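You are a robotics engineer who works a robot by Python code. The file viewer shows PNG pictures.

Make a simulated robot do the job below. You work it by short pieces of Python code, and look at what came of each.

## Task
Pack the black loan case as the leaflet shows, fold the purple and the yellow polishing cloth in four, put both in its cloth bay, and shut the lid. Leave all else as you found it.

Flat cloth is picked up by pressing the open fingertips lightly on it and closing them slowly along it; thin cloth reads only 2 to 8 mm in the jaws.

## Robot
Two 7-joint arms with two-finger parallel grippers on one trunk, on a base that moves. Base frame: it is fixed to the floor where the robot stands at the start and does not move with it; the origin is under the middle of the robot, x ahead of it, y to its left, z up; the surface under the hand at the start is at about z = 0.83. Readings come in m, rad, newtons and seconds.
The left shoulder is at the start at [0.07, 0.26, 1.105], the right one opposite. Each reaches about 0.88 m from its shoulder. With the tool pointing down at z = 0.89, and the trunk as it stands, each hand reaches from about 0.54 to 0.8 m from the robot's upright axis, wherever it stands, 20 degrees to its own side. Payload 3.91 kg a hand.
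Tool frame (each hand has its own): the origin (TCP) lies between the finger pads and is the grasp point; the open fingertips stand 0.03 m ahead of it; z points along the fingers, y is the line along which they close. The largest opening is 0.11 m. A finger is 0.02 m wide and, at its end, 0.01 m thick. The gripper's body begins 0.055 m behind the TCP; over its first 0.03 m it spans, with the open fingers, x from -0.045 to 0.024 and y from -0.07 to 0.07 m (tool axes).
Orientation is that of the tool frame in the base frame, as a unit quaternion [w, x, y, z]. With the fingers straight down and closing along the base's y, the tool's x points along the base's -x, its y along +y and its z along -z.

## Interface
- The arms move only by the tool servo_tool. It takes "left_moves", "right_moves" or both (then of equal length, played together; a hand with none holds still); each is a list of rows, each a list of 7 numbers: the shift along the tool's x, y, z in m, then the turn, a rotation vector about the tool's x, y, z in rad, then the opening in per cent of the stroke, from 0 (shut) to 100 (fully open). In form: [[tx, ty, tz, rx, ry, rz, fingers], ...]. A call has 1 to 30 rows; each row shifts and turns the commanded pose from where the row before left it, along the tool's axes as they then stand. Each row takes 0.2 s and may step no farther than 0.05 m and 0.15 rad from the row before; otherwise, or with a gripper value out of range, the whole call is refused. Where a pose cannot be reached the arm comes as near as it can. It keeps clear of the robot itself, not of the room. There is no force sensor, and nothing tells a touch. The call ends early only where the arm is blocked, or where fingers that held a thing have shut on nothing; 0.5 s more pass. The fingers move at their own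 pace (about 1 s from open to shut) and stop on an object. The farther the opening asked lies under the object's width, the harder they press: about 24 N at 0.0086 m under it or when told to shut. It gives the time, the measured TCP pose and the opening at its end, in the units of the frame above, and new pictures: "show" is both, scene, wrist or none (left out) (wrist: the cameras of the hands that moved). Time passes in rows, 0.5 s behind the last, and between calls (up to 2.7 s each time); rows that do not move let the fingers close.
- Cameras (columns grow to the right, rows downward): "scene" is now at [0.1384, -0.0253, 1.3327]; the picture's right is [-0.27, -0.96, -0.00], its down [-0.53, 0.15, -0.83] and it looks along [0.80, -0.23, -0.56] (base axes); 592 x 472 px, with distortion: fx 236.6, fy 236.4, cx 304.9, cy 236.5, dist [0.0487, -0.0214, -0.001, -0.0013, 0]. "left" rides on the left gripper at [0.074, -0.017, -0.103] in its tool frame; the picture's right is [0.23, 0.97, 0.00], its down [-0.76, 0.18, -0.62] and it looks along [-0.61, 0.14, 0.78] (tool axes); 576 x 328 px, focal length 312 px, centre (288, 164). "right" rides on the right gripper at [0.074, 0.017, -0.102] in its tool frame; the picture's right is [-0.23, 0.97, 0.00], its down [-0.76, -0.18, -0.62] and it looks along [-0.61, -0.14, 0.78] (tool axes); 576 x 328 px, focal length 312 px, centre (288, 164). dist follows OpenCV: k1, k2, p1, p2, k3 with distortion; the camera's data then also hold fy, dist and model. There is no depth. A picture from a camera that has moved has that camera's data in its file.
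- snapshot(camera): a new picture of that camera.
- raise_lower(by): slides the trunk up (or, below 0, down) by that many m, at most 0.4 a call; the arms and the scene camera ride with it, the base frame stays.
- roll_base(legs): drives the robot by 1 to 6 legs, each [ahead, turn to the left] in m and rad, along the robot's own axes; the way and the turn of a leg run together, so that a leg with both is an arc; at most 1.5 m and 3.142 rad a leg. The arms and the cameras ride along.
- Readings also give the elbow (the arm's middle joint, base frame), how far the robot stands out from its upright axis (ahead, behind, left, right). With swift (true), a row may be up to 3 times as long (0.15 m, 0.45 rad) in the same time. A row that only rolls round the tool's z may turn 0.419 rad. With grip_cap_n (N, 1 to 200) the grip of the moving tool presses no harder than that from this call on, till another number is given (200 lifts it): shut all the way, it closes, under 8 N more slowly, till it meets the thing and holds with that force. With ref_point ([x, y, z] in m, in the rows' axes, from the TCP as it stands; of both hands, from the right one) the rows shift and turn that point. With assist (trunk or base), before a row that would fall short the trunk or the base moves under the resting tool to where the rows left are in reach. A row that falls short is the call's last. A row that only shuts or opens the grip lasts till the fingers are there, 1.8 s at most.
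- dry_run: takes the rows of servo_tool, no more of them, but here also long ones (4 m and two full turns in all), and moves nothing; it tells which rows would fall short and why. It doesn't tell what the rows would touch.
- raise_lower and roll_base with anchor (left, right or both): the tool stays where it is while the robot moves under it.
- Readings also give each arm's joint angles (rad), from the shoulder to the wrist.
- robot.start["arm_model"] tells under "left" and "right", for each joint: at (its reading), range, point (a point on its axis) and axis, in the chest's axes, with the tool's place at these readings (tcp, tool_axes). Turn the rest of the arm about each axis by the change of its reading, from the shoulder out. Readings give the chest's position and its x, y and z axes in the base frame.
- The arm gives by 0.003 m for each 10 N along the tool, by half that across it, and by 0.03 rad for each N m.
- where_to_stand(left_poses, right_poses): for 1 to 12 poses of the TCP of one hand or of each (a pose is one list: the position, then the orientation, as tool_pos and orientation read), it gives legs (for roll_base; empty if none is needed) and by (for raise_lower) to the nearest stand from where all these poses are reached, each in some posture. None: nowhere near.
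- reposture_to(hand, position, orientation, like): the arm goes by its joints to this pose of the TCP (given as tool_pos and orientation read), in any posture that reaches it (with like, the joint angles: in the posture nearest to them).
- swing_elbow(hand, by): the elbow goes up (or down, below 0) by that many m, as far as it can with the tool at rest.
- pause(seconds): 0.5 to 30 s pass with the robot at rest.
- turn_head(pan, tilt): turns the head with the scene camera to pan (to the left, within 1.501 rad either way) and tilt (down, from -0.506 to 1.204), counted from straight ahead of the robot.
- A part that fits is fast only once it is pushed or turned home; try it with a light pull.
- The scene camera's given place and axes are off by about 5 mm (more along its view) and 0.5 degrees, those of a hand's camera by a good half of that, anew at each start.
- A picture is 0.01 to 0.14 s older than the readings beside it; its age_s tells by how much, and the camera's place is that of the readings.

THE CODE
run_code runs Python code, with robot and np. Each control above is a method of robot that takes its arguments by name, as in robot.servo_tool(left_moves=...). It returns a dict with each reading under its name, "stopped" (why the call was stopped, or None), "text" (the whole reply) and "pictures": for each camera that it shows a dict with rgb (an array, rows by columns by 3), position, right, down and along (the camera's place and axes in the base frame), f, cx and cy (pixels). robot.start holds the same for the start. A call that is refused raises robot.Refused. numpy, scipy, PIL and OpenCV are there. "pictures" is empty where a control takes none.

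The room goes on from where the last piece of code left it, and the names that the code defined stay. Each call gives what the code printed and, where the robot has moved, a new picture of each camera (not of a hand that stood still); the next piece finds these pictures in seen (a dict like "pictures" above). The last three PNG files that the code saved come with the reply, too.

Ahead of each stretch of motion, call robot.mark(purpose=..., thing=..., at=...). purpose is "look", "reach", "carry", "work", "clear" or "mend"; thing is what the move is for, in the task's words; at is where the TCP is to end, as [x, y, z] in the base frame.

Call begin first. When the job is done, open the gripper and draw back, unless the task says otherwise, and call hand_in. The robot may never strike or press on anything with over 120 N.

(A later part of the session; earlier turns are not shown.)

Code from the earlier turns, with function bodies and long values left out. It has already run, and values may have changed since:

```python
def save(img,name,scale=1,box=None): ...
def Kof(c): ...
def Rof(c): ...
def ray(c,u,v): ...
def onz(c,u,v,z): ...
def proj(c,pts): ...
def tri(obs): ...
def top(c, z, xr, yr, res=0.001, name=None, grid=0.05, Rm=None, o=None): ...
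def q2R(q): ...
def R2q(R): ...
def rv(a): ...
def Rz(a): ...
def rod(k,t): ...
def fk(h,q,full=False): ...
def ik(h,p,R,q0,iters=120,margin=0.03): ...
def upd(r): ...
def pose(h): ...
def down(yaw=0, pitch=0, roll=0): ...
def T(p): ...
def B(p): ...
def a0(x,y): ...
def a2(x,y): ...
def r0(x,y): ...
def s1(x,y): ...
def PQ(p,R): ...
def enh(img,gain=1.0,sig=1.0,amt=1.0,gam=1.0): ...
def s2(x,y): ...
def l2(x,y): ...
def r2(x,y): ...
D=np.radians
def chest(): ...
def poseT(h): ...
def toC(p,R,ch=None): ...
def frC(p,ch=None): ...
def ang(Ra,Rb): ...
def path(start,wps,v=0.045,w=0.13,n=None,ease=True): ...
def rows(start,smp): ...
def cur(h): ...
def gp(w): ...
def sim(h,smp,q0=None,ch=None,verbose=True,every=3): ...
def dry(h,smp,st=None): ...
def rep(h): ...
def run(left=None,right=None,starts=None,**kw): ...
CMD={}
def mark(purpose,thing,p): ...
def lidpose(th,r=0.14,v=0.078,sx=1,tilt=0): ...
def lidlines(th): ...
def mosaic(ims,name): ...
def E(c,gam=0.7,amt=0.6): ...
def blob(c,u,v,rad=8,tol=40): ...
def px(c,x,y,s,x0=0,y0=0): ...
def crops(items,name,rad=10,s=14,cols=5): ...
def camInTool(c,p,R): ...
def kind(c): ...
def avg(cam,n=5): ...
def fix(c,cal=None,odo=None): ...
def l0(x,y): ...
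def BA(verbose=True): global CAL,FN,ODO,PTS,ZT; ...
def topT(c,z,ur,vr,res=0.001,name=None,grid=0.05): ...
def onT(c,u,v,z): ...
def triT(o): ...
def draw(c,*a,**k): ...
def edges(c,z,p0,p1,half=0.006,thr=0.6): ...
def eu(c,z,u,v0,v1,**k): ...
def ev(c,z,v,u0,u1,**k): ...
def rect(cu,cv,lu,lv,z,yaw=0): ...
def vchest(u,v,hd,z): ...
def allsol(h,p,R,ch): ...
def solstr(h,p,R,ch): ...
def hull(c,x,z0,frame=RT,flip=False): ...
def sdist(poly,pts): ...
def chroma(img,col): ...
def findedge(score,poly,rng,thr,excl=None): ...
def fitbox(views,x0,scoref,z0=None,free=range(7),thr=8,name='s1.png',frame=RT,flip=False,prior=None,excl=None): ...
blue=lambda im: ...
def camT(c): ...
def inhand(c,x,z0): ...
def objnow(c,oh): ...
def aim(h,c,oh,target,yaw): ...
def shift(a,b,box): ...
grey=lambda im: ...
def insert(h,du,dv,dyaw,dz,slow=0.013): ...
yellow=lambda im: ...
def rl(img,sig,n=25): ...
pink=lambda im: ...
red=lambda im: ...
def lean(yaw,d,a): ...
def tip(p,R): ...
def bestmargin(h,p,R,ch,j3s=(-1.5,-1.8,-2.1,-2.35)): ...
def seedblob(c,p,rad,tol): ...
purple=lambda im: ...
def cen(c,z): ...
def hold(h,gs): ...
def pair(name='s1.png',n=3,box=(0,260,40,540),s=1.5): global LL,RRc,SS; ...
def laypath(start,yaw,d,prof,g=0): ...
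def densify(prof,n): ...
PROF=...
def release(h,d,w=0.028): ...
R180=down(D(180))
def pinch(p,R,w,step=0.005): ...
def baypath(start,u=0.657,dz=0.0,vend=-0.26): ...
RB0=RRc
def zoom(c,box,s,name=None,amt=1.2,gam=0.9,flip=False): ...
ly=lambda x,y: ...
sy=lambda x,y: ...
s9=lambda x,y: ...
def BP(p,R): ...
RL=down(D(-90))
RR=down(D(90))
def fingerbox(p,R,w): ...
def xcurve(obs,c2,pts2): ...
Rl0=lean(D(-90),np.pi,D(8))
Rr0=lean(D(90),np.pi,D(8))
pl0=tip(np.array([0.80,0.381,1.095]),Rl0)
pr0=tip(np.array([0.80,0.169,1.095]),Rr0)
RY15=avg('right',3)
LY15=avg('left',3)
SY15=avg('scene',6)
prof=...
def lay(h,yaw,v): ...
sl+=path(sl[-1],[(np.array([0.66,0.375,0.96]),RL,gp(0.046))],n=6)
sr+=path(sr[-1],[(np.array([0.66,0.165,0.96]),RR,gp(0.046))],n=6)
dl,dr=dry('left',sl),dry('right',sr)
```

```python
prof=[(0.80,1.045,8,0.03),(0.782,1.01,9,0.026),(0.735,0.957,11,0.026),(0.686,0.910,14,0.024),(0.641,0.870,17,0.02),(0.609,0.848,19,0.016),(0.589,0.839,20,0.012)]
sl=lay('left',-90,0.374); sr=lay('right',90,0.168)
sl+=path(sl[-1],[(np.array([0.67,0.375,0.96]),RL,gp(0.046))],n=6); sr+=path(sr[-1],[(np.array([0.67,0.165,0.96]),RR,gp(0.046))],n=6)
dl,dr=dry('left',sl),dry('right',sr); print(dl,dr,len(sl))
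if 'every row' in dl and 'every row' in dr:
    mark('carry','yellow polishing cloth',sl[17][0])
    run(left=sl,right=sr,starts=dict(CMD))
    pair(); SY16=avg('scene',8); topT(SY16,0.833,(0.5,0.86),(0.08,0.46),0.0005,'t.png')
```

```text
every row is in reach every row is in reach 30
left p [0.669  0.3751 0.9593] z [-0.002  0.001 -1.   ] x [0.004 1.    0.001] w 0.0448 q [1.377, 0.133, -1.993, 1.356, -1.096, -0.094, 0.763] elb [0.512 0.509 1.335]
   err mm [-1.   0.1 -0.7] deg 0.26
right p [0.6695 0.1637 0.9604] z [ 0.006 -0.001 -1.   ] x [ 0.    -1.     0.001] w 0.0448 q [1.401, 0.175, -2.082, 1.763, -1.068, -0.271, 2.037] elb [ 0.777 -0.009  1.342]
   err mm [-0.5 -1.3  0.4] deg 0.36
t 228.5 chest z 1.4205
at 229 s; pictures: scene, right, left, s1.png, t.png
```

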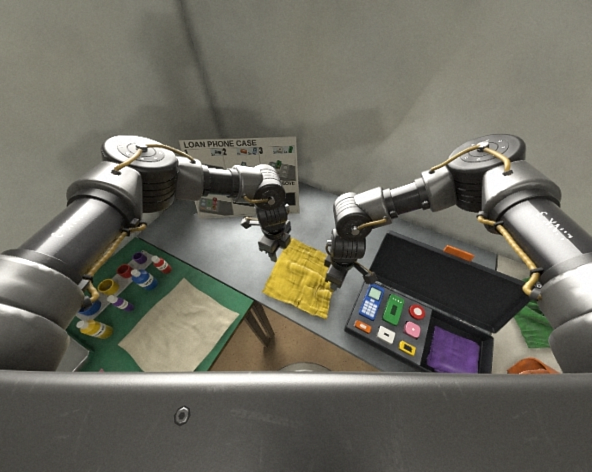

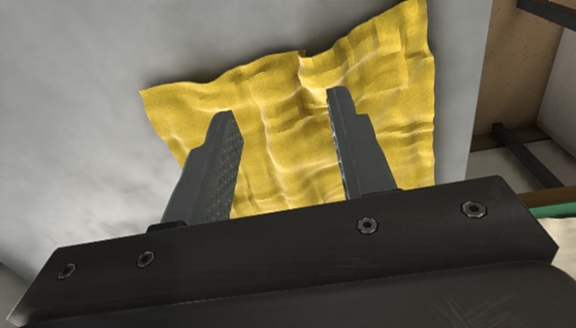

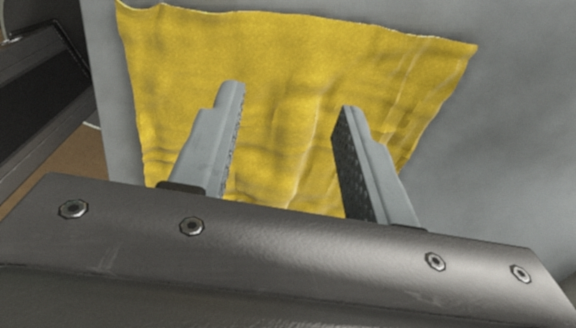

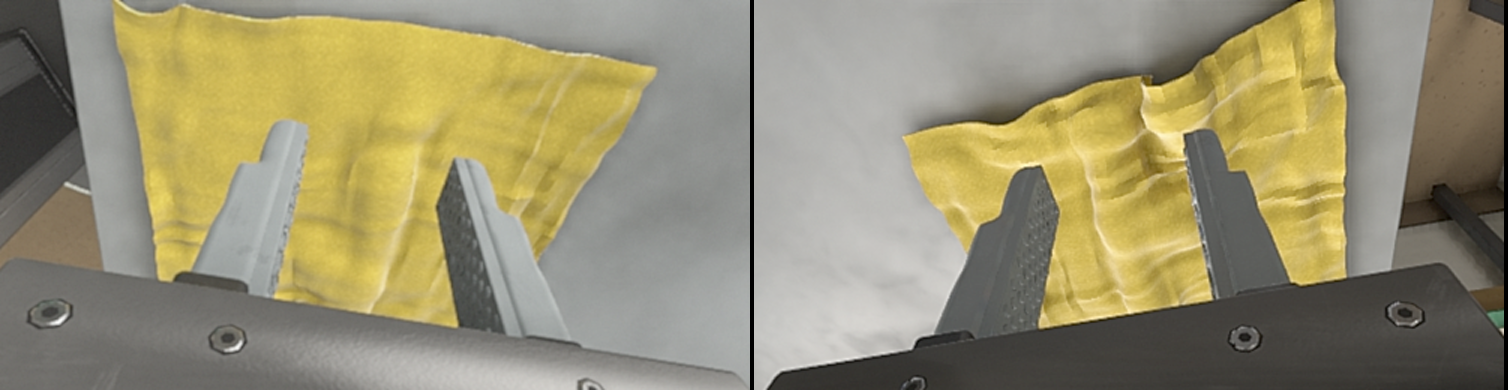

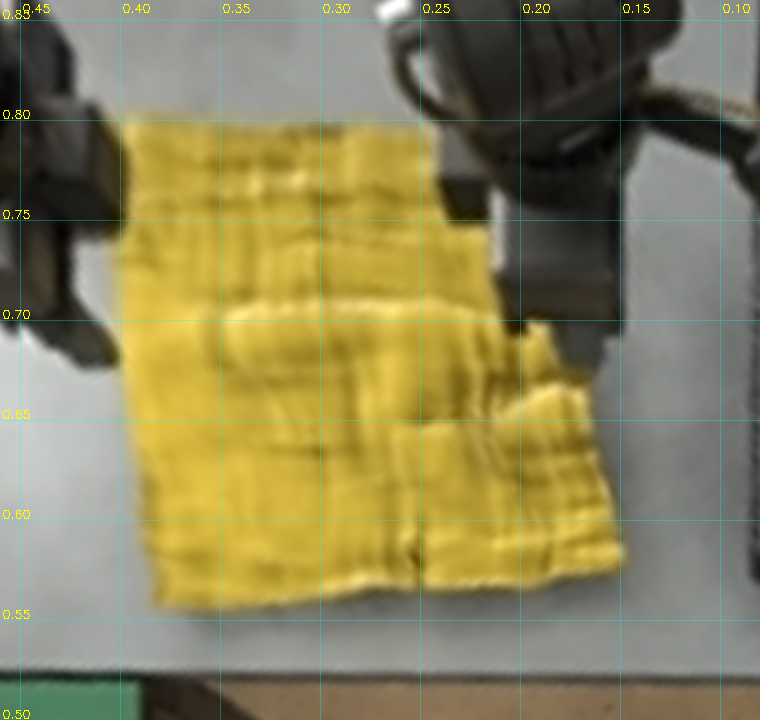

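```python
LY16=avg('left',5); RY16=avg('right',5)
topT(LY16,0.834,(0.52,0.84),(0.25,0.43),0.0004,'l.png',grid=0.025); topT(RY16,0.834,(0.52,0.84),(0.12,0.30),0.0004,'r.png',grid=0.025)
print('FL',onT(LY16,479,45,0.834),'NL',onT(LY16,115,0,0.834),'FR',onT(RY16,139,91,0.834),'NR',onT(RY16,425,-3,0.834))
zoom(RY16,(120,0,450,200),3.3,'r2.png')
```

```text
FL [0.8021 0.4054 0.834 ] NL [0.5509 0.3781 0.834 ] FR [0.7915 0.1674 0.834 ] NR [0.5705 0.1509 0.834 ]
at 229 s; pictures: l.png, r.png, r2.png
```

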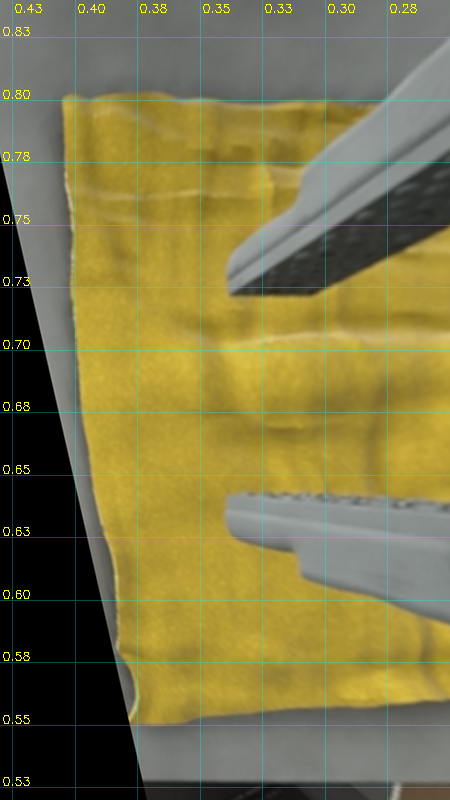

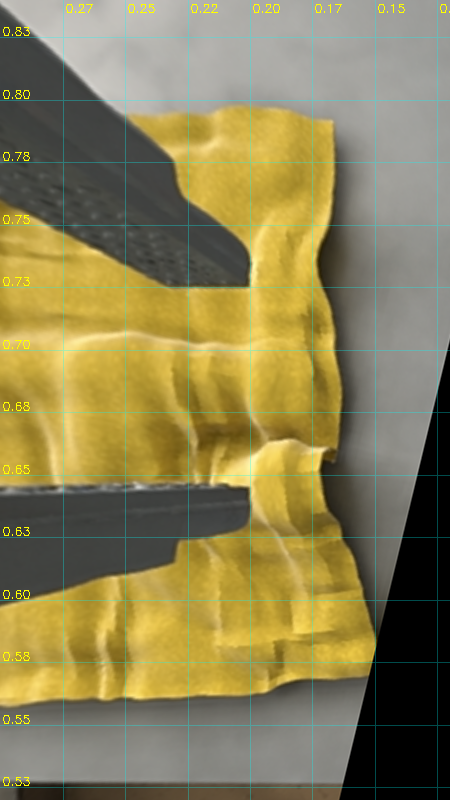

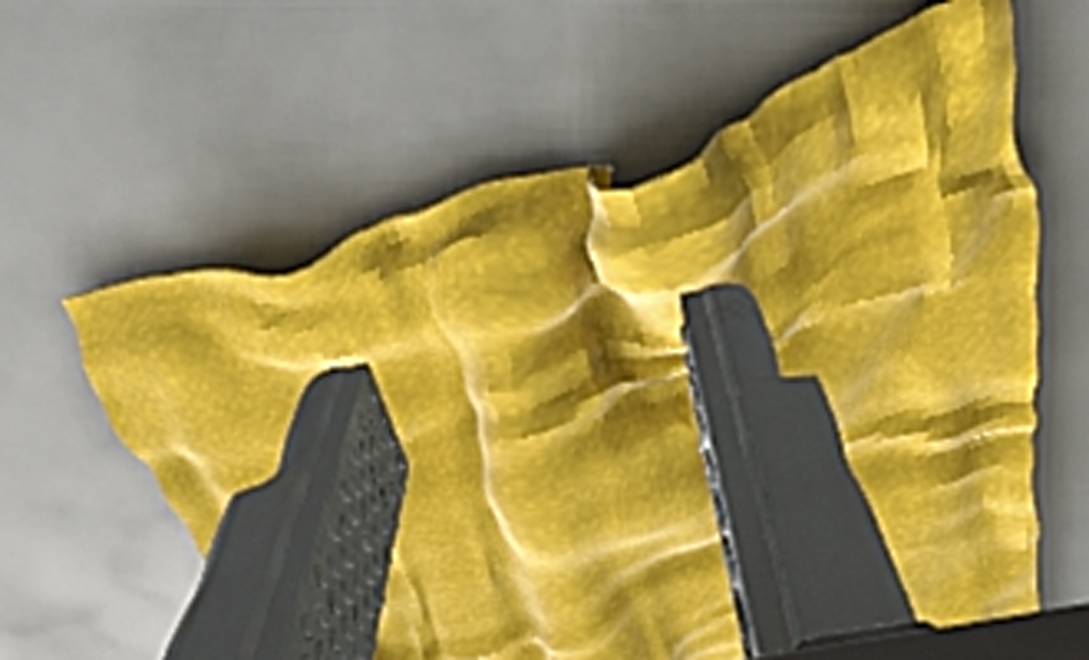

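```python
RLf=down(D(-86)); RRf=down(D(94)); W=0.056
pl=np.array([0.6775,0.379,0.8592]); pr=np.array([0.6805,0.188,0.8592])
mark('reach','yellow polishing cloth',pr)
sl=path(cur('left'),[(pl+[0,0,0.012],RLf,gp(W),0.025),(pl,RLf,gp(W),0.005)],n=7)
sr=path(cur('right'),[(pr+[0,0,0.012],RRf,gp(W),0.025),(pr,RRf,gp(W),0.005)],n=7)
run(left=sl,right=sr)
pair()
```

```text
left p [0.6772 0.3791 0.8616] z [ 0.001  0.002 -1.   ] x [-0.075  0.997  0.002] w 0.0555 q [1.199, 0.024, -2.091, 0.99, -0.937, -0.047, 0.653] elb [0.51  0.464 1.267]
   err mm [-0.3  0.1  2.4] deg 0.35
right p [0.6804 0.1885 0.8612] z [-0.002 -0.004 -1.   ] x [ 0.067 -0.998  0.004] w 0.0559 q [1.223, 0.068, -2.171, 1.368, -0.902, -0.22, 1.737] elb [0.742 0.017 1.274]
   err mm [-0.1  0.5  2. ] deg 0.26
t 230.3 chest z 1.4195
at 230 s; pictures: scene, right, left, s1.png
```

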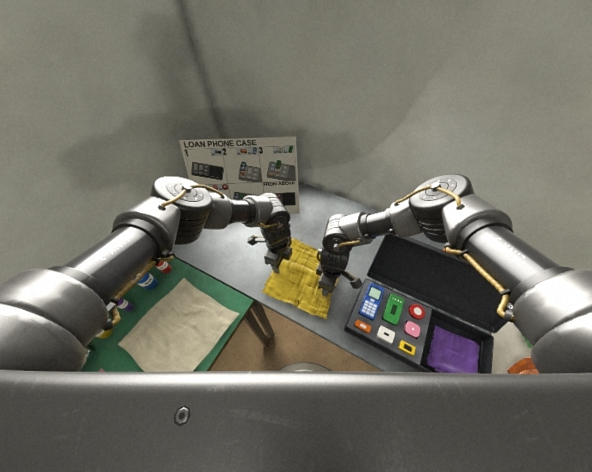

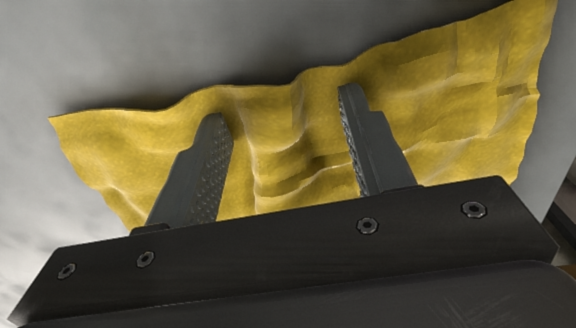

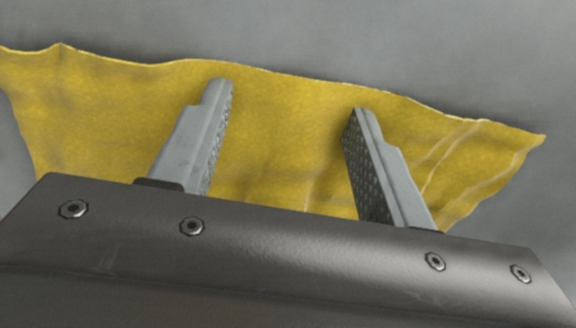

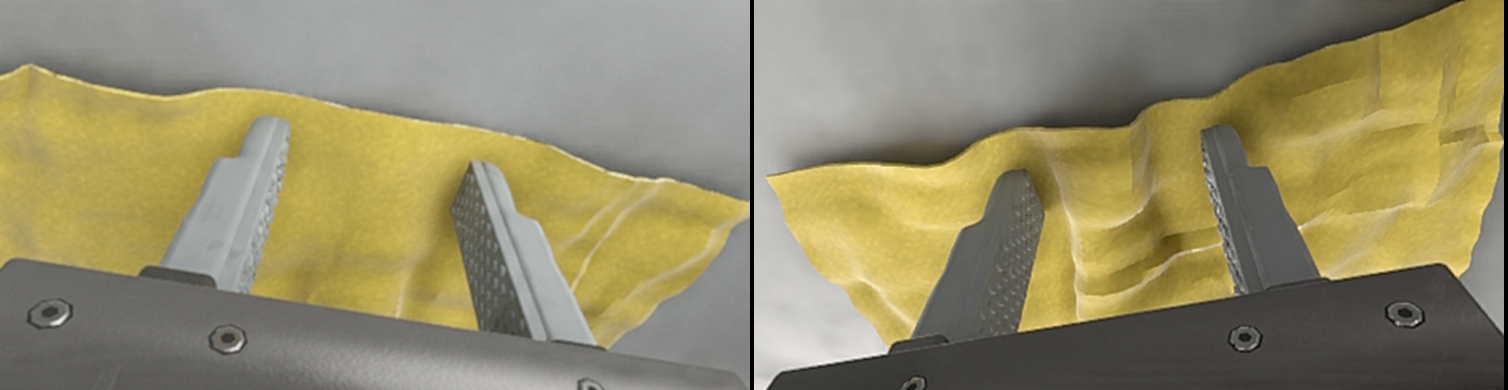

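```python
mark('work','yellow polishing cloth',pr)
run(left=pinch(pl,RLf,W),right=pinch(pr,RRf,W),starts=dict(CMD))
pair()
```

```text
left p [0.6771 0.3785 0.8616] z [-0.002  0.001 -1.   ] x [-0.067  0.998  0.001] w 0.0026 q [1.199, 0.024, -2.089, 0.99, -0.939, -0.044, 0.646] elb [0.51  0.463 1.267]
   err mm [-0.4 -0.5  3. ] deg 0.17
right p [0.6795 0.1881 0.8612] z [-0.003 -0.003 -1.   ] x [ 0.072 -0.997  0.003] w 0.0052 q [1.223, 0.068, -2.168, 1.37, -0.904, -0.22, 1.733] elb [0.742 0.017 1.274]
   err mm [-1.   0.1  2.6] deg 0.28
t 240.3 chest z 1.4193
at 240 s; pictures: scene, right, left, s1.png
```

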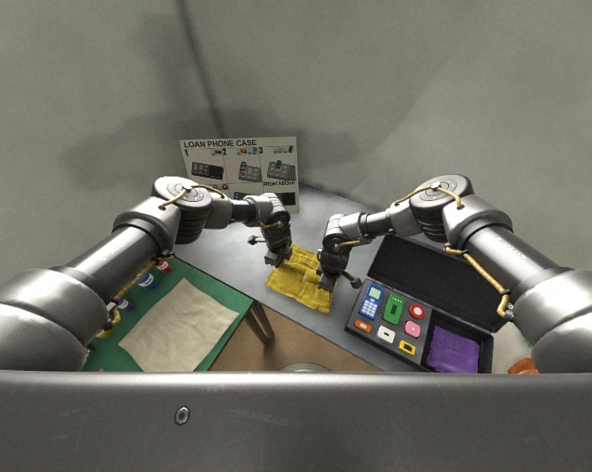

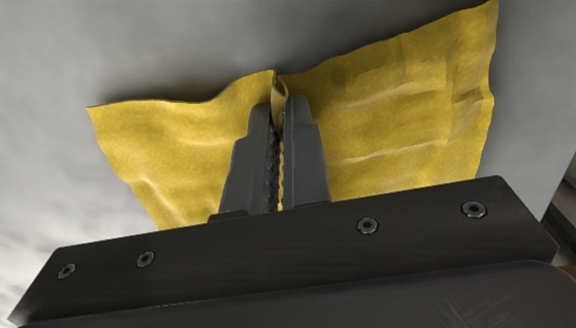

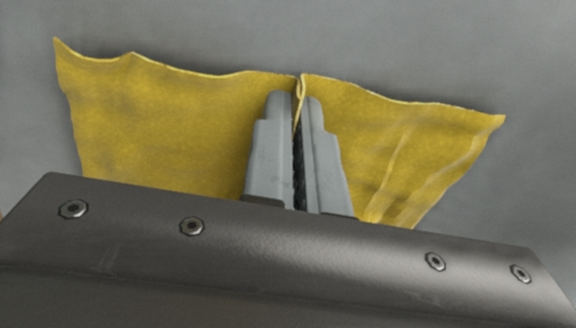

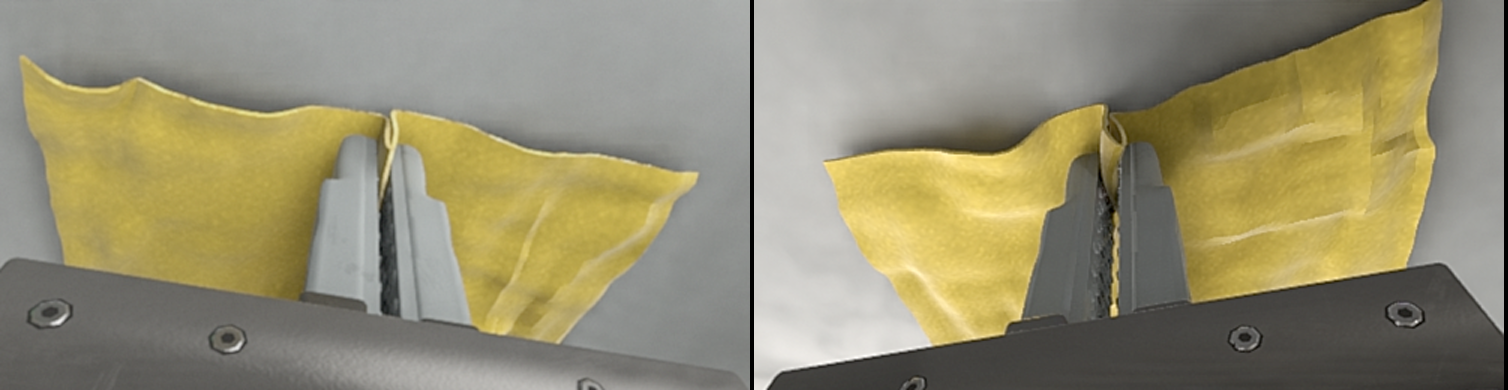

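```python
pl1=np.array([0.778,0.399,0.996]); pr1=np.array([0.778,0.200,0.996])
mark('work','yellow polishing cloth',pr1)
sl=path(CMD['left'],[(np.array([0.682,0.383,0.93]),RLf,0,0.018),(np.array([0.71,0.390,0.98]),RL,0,0.022),(pl1,RL,0,0.022)],n=10)
sr=path(CMD['right'],[(np.array([0.684,0.187,0.93]),RRf,0,0.018),(np.array([0.71,0.191,0.98]),RR,0,0.022),(pr1,RR,0,0.022)],n=10)
dl,dr=dry('left',sl),dry('right',sr); print(dl,dr)
if 'every row' in dl and 'every row' in dr:
    run(left=sl,right=sr,starts=dict(CMD))
    pair(); zoom(avg('scene',5),(260,190,380,290),8,'s.png')
```

```text
every row is in reach every row is in reach
left p [0.7771 0.4    0.9966] z [ 0.002 -0.001 -1.   ] x [-0.     1.    -0.001] w 0.0026 q [1.415, -0.141, -2.096, 0.66, -1.124, 0.288, 0.433] elb [0.553 0.415 1.348]
   err mm [-0.9  1.   0.6] deg 0.12
right p [0.7781 0.2003 0.9958] z [ 0.  0. -1.] x [ 0. -1.  0.] w 0.0026 q [1.497, 0.169, -2.072, 1.415, -1.052, 0.005, 1.74] elb [ 0.781 -0.005  1.378]
   err mm [ 0.1  0.3 -0.2] deg 0.02
t 242.9 chest z 1.4206
at 243 s; pictures: scene, right, left, s1.png, s.png
```

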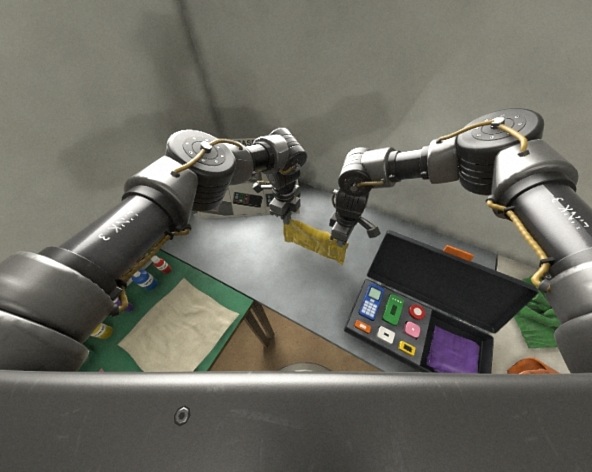

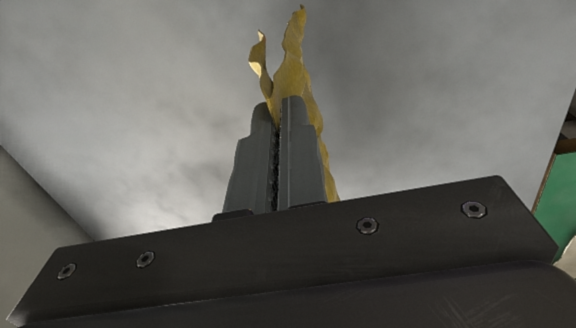

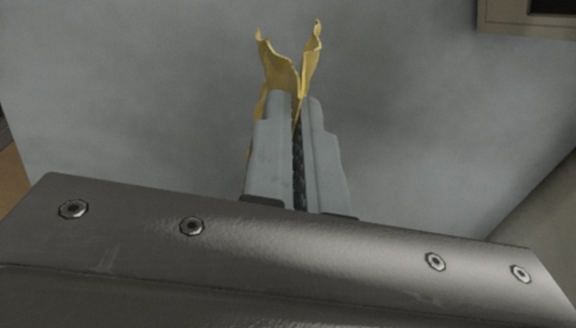

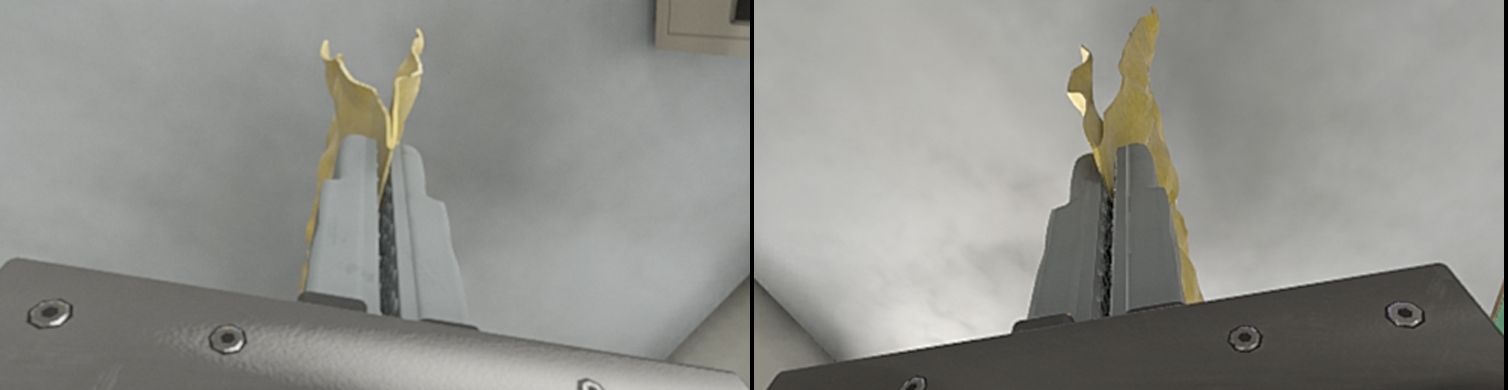

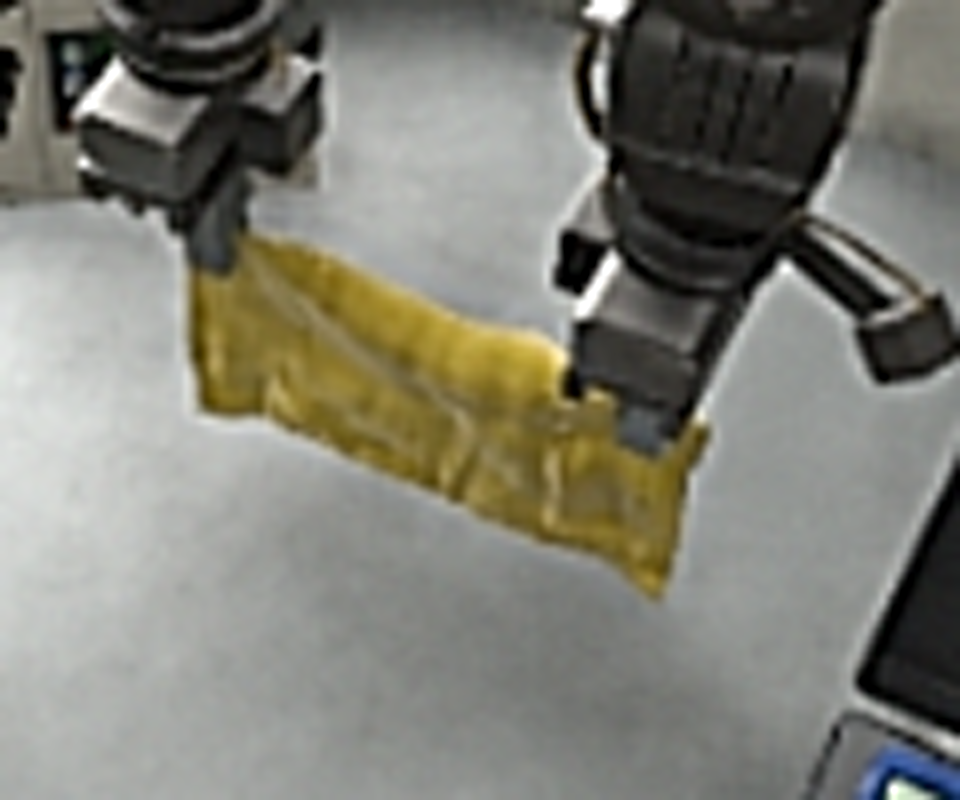

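```python
PR2=np.array([[0.004,0.122,1],[0.012,0.108,2],[0.024,0.097,4],[0.038,0.089,5.5],[0.052,0.081,7],[0.066,0.072,8.5],[0.080,0.062,10],[0.093,0.052,12],[0.106,0.042,13.5],[0.119,0.032,15],[0.132,0.022,16],[0.145,0.014,17],[0.157,0.008,18]])
sl=laypath((0.778,0.398),D(-90),np.pi,PR2); sr=laypath((0.778,0.201),D(90),np.pi,PR2)
def rel(s):
    p,R,_=s[-1]
    for du,dz,o in [(0,0,0.014),(-0.002,0.001,0.024),(-0.008,0.003,0.026),(-0.016,0.006,0.026),(-0.022,0.016,0.028),(-0.026,0.04,0.03)]:
        s.append((p+[du,0,dz],R,gp(o)))
    return s
sl=rel(sl); sr=rel(sr)
sl2=path(sl[-1],[(np.array([0.64,0.47,1.0]),RL,gp(0.05)),(np.array([0.64,0.53,1.03]),RL,gp(0.05))],n=13)
sr2=path(sr[-1],[(np.array([0.662,0.295,0.965]),R180,gp(0.061))],n=13)
dl,dr=dry('left',sl+sl2),dry('right',sr+sr2); print(dl,dr,R180)
print([round(float(np.linalg.norm(a[0]-b[0])),3) for a,b in zip(sl2,sr2)])
if 'every row' in dl and 'every row' in dr:
    mark('work','yellow polishing cloth',sr[12][0])
    run(left=sl,right=sr,starts=dict(CMD))
    mark('reach','yellow polishing cloth',sr2[-1][0])
    run(left=sl2,right=sr2,starts=dict(CMD))
    pair(); SY17=avg('scene',6); topT(SY17,0.835,(0.54,0.80),(0.13,0.47),0.0004,'t.png')
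```

```text
every row is in reach every row is in reach [[ 1. -0.  0.]
 [-0. -1.  0.]
 [ 0.  0. -1.]]
[0.198, 0.199, 0.201, 0.203, 0.205, 0.208, 0.21, 0.213, 0.219, 0.226, 0.234, 0.241, 0.245]
left p [0.5847 0.3982 0.909 ] z [ 0.309  0.002 -0.951] x [-0.001  1.     0.002] w 0.0296 q [1.248, 0.435, -2.103, 1.791, -0.703, -0.644, 0.7] elb [0.426 0.591 1.291]
   err mm [-1.   0.2  1.1] deg 0.12
right p [0.5852 0.2008 0.9084] z [ 0.308  0.003 -0.952] x [ 0.001 -1.    -0.003] w 0.0303 q [1.199, -0.182, -2.155, 1.66, -1.346, -0.625, 2.452] elb [0.686 0.094 1.269]
   err mm [-0.5 -0.2  0.5] deg 0.19
t 249.2 chest z 1.4185
left p [0.6388 0.5299 1.0308] z [ 0.002 -0.001 -1.   ] x [-0.     1.    -0.001] w 0.0496 q [1.578, 0.447, -2.072, 1.475, -1.073, 0.051, 0.567] elb [0.444 0.605 1.407]
   err mm [-1.2 -0.1  0.8] deg 0.12
right p [0.662  0.2952 0.9649] z [-0.005 -0.004 -1.   ] x [ 1.    -0.001 -0.005] w 0.0614 q [1.442, -0.169, -2.14, 1.309, -1.011, 0.017, 0.422] elb [0.713 0.102 1.356]
   err mm [-0.   0.2 -0.1] deg 0.37
t 252.4 chest z 1.4195
at 252 s; pictures: scene, right, left, s1.png, t.png
```

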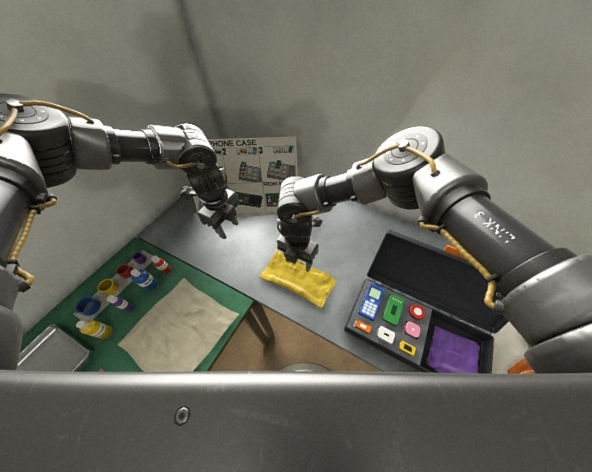

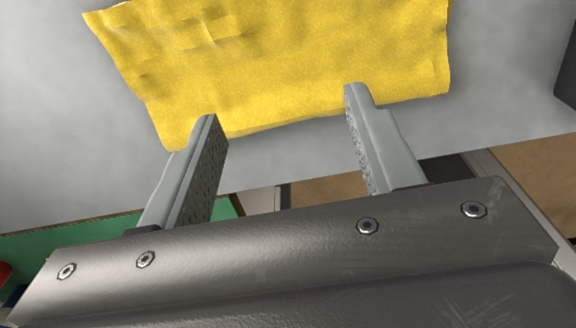

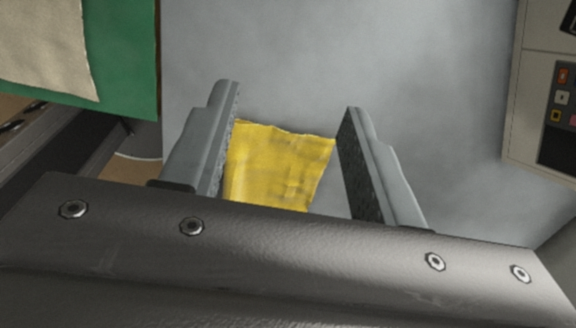

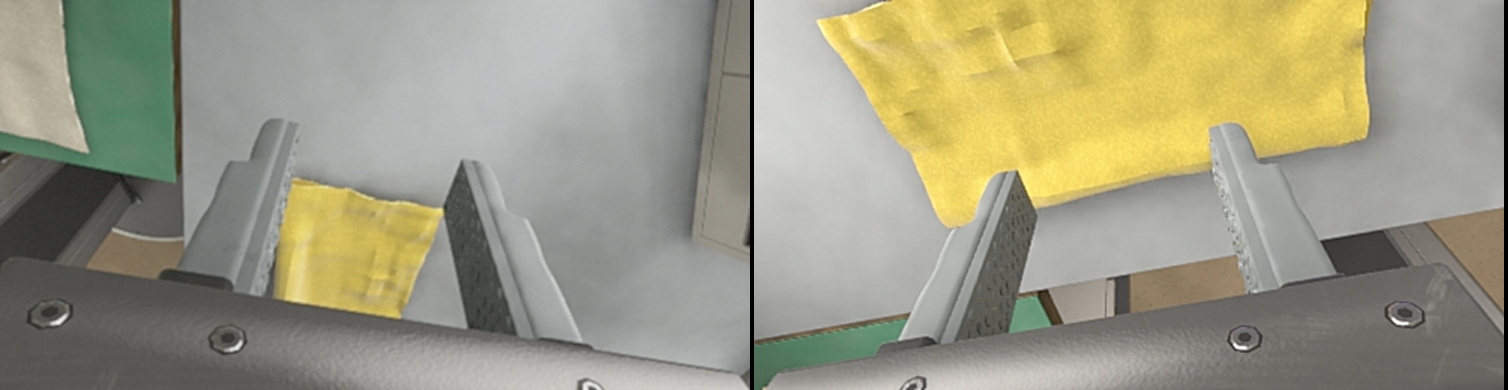

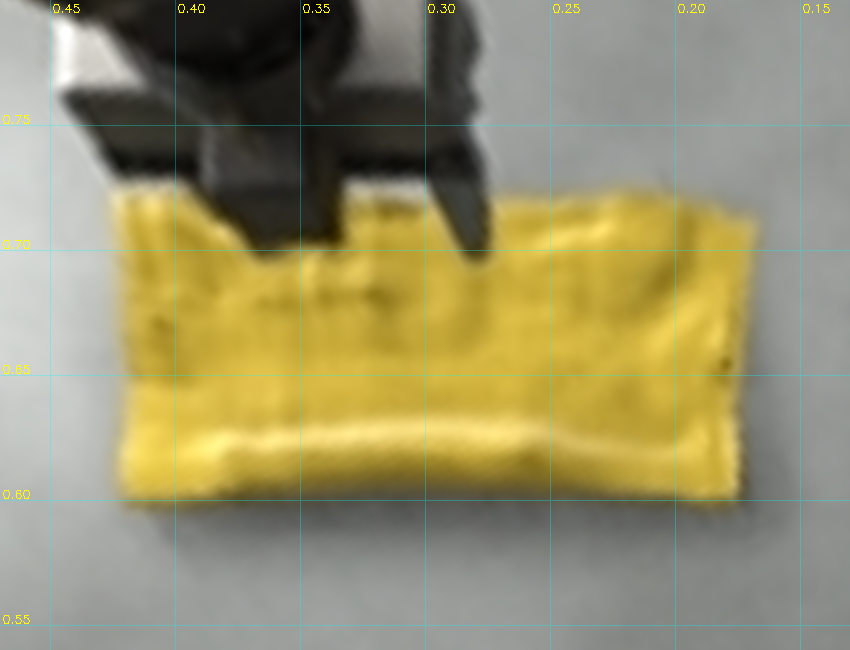

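```python
RY17=avg('right',4)
topT(RY17,0.835,(0.57,0.75),(0.15,0.45),0.0004,'t.png',grid=0.025)
topT(RB0,0.845,(0.55,0.77),(-0.32,-0.08),0.0004,'a.png',grid=0.025)
zoom(RB0,(0,0,576,328),1.8,'b.png')
for s in baypath(cur('right'),0.657,0.01,-0.26)[::2]: print(np.round(s[0]+0.03*s[1][:,2],3),np.round(s[1][:,2],2),np.round(s[1][:,0],2))
```

```text
[0.661 0.278 0.942] [-0. -0. -1.] [ 1. -0. -0.]
[0.66  0.214 0.969] [-0. -0. -1.] [ 1. -0. -0.]
[0.658 0.151 0.995] [-0. -0. -1.] [ 1. -0. -0.]
[0.657 0.085 1.007] [ 0.  0. -1.] [ 1. -0.  0.]
[0.657 0.018 1.004] [-0.  0. -1.] [ 1. -0. -0.]
[ 0.657 -0.031  0.98 ] [-0.    0.03 -1.  ] [ 1. -0. -0.]
[ 0.657 -0.072  0.962] [-0.    0.05 -1.  ] [ 1. -0. -0.]
[ 0.657 -0.109  0.946] [-0.    0.08 -1.  ] [ 1. -0. -0.]
[ 0.657 -0.14   0.93 ] [-0.   0.1 -1. ] [ 1. -0. -0.]
[ 0.657 -0.166  0.915] [-0.    0.12 -0.99] [ 1. -0. -0.]
[ 0.657 -0.191  0.899] [-0.    0.13 -0.99] [ 1. -0. -0.]
[ 0.657 -0.213  0.885] [-0.    0.14 -0.99] [ 1. -0. -0.]
[ 0.657 -0.235  0.871] [-0.    0.14 -0.99] [ 1. -0. -0.]
[ 0.657 -0.255  0.862] [-0.    0.11 -0.99] [ 1. -0. -0.]
at 252 s; pictures: t.png, a.png, b.png
```

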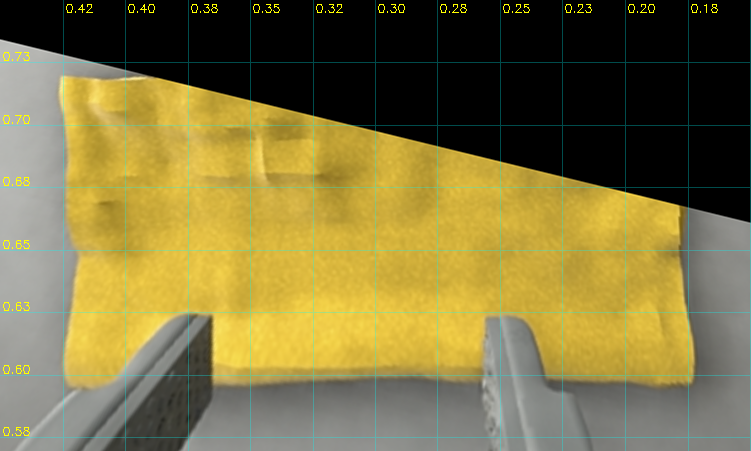

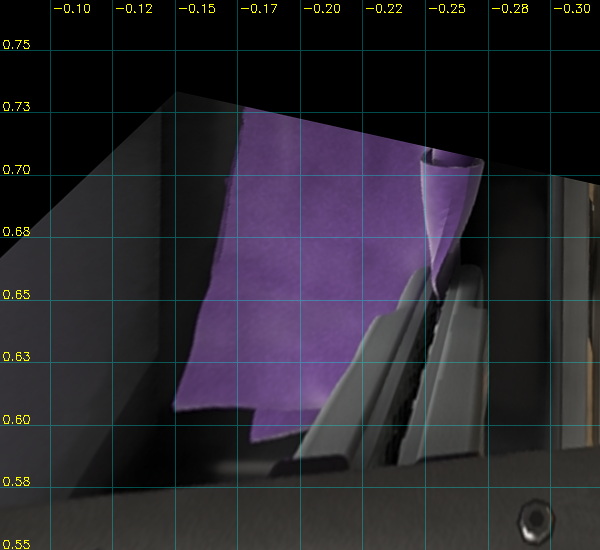

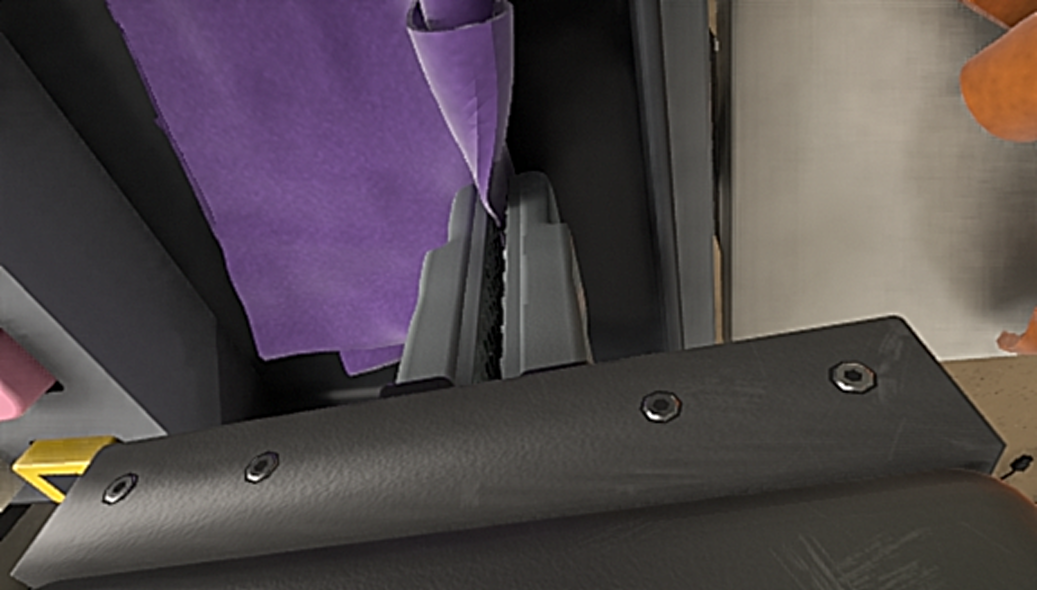

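```python
pc=np.array([0.645,0.298,0.8597]); W=0.061
mark('reach','yellow polishing cloth',pc)
sr=path(cur('right'),[(pc+[0,0,0.014],R180,gp(W),0.025),(pc,R180,gp(W),0.005)],n=7)
run(right=sr)
mark('work','yellow polishing cloth',pc)
run(right=pinch(pc,R180,W),starts={'right':CMD['right']})
pair(); zoom(avg('scene',5),(245,225,350,320),8,'s.png')
```

```text
right p [0.6454 0.2983 0.8617] z [ 0.002  0.001 -1.   ] x [ 1.    -0.004  0.002] w 0.0614 q [1.147, -0.225, -2.089, 0.953, -1.002, -0.113, 0.162] elb [0.668 0.103 1.256]
   err mm [0.4 0.3 2. ] deg 0.24
t 254.2 chest z 1.4196
right p [0.645  0.2992 0.8618] z [ 0.006  0.002 -1.   ] x [ 1.    -0.006  0.006] w 0.0033 q [1.147, -0.227, -2.087, 0.956, -1.002, -0.12, 0.166] elb [0.667 0.104 1.256]
   err mm [0.  1.2 2.7] deg 0.47
t 257.7 chest z 1.4195
at 258 s; pictures: scene, right, s1.png, s.png
```

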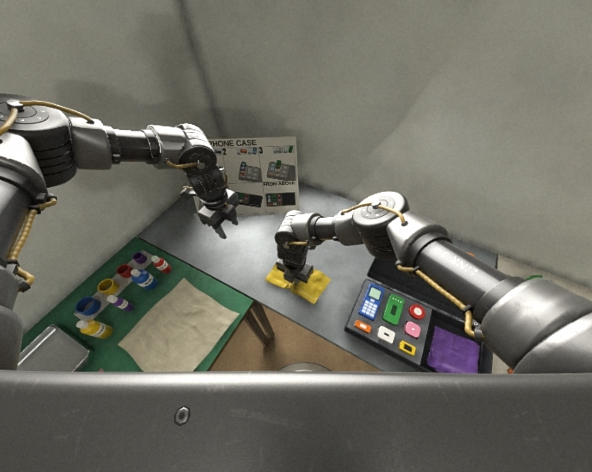

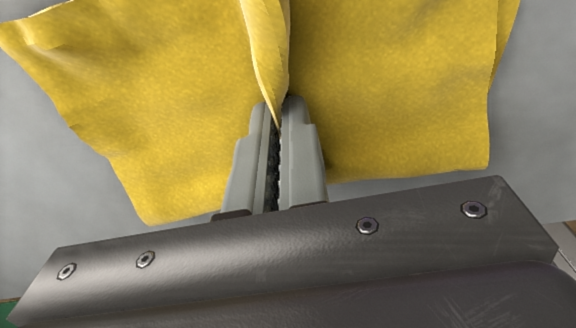

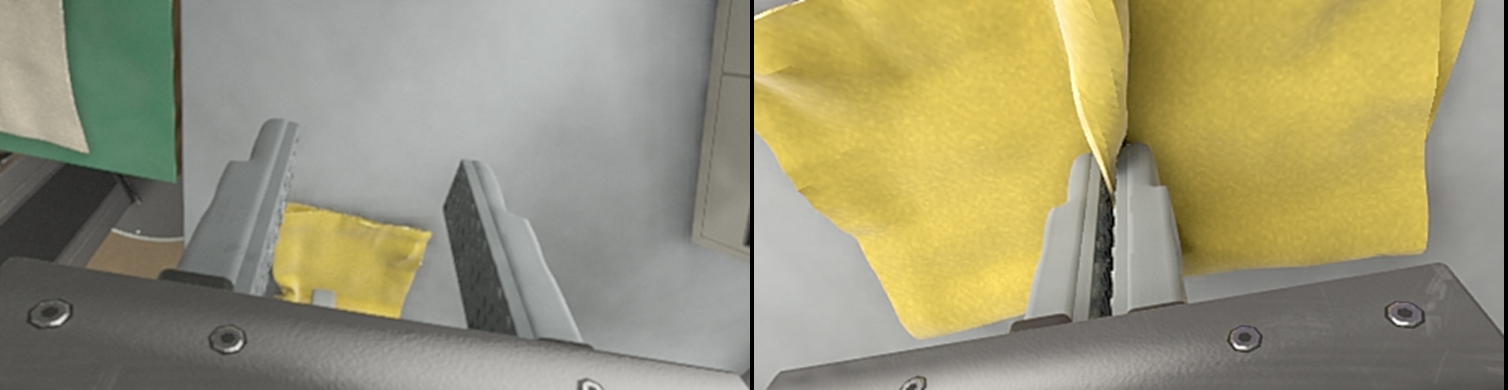

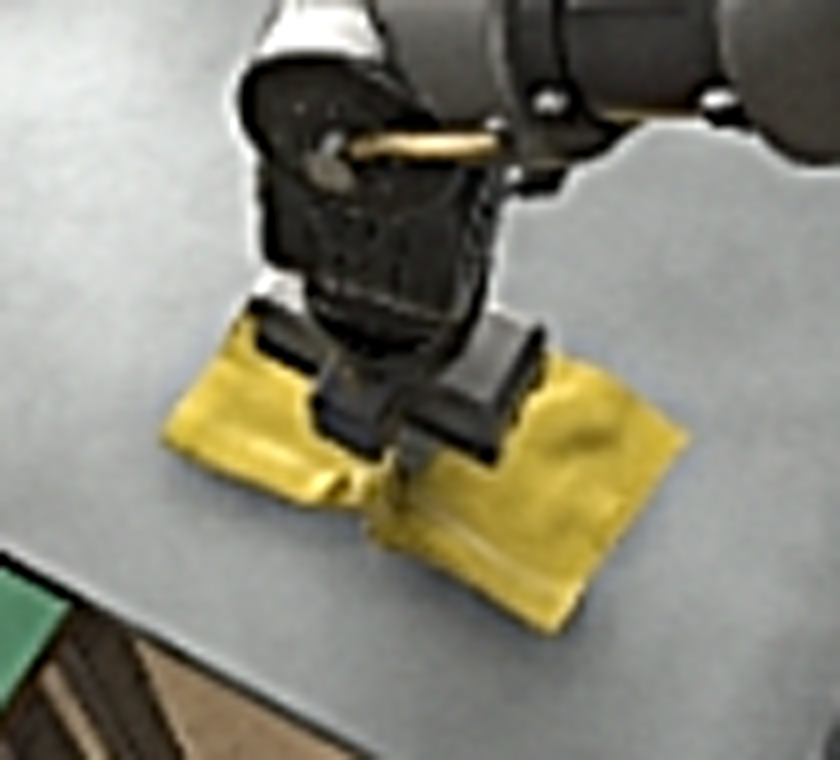

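```python
mark('carry','yellow polishing cloth',[0.642,0.24,1.03])
sr=path(CMD['right'],[(np.array([0.645,0.298,0.94]),R180,0,0.018),(np.array([0.644,0.285,0.995]),R180,0,0.022),(np.array([0.642,0.24,1.03]),R180,0,0.022)])
run(right=sr,starts={'right':CMD['right']})
RY18=avg('right',4); SY18=avg('scene',6); zoom(RY18,(120,0,450,220),3,'r.png'); zoom(SY18,(265,220,360,310),9,'s.png')
```

```text
right p [0.6423 0.2397 1.0312] z [ 0.004 -0.001 -1.   ] x [ 1.    -0.006  0.004] w 0.0033 q [1.496, 0.01, -1.927, 1.709, -1.229, -0.126, 0.599] elb [0.754 0.052 1.38 ]
   err mm [ 0.3 -0.3  1.2] deg 0.41
t 260.4 chest z 1.4189
at 261 s; pictures: scene, right, r.png, s.png
```

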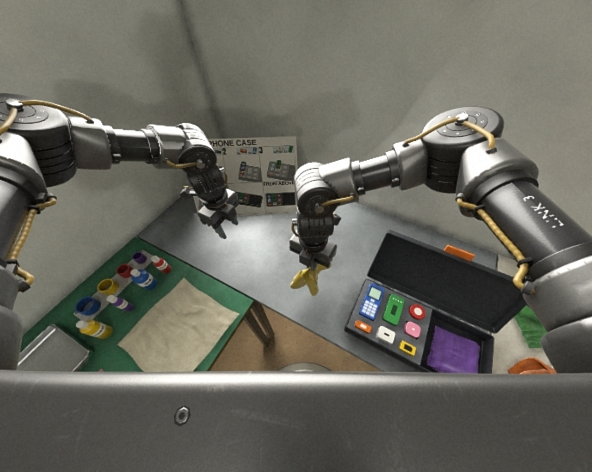

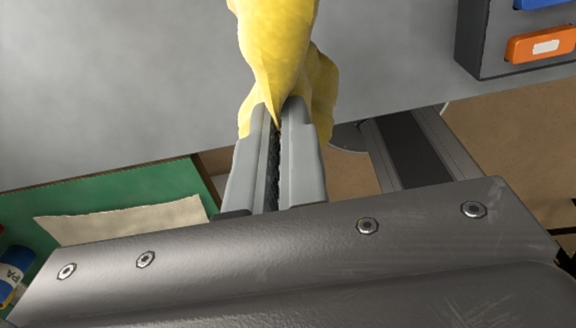

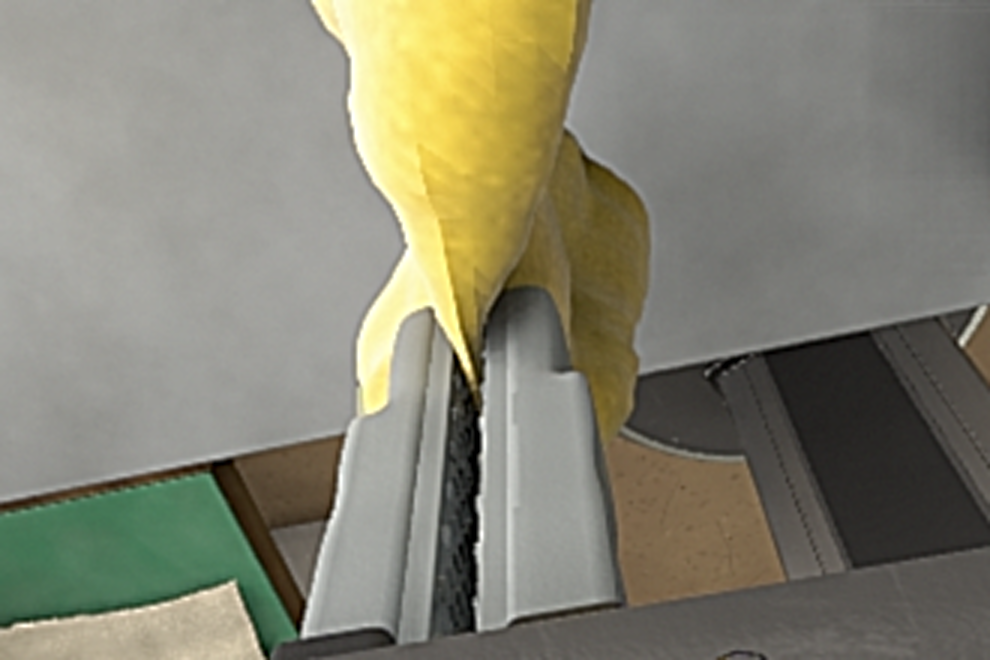

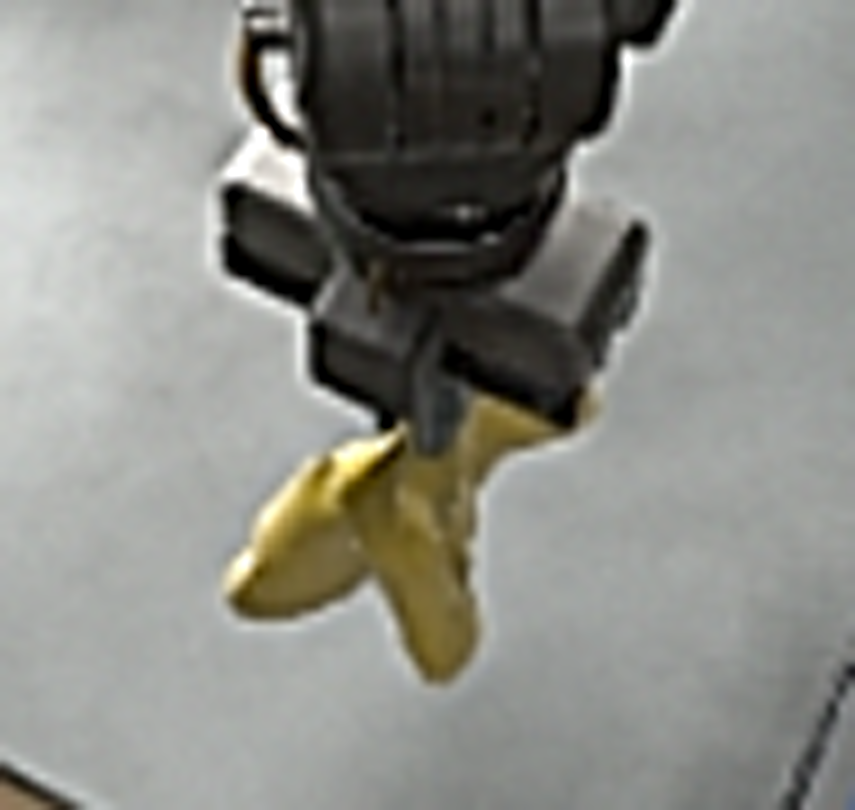

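```python
sr=baypath(CMD['right'],0.642,0.008,-0.258)
d_=dry('right',sr); print(d_,len(sr),sr[-1][0])
if 'every row' in d_:
    mark('carry','yellow polishing cloth',sr[-1][0])
    run(right=sr,starts={'right':CMD['right']})
    RY19=avg('right',4); SY19=avg('scene',6); zoom(RY19,(0,0,576,328),1.8,'r.png'); topT(RY19,0.855,(0.55,0.77),(-0.32,-0.08),0.0004,'a.png',grid=0.025)
```

```text
every row is in reach 26 [ 0.642  -0.2611  0.8878]
right p [ 0.6422 -0.2617  0.887 ] z [-0.001  0.11  -0.994] x [ 1.     0.    -0.001] w 0.0033 q [0.913, 1.37, -2.14, 2.004, -0.321, -0.447, -0.81] elb [ 0.659 -0.436  1.343]
   err mm [ 0.2 -0.5 -0.8] deg 0.31
t 267.0 chest z 1.4175
at 267 s; pictures: scene, right, r.png, a.png
```

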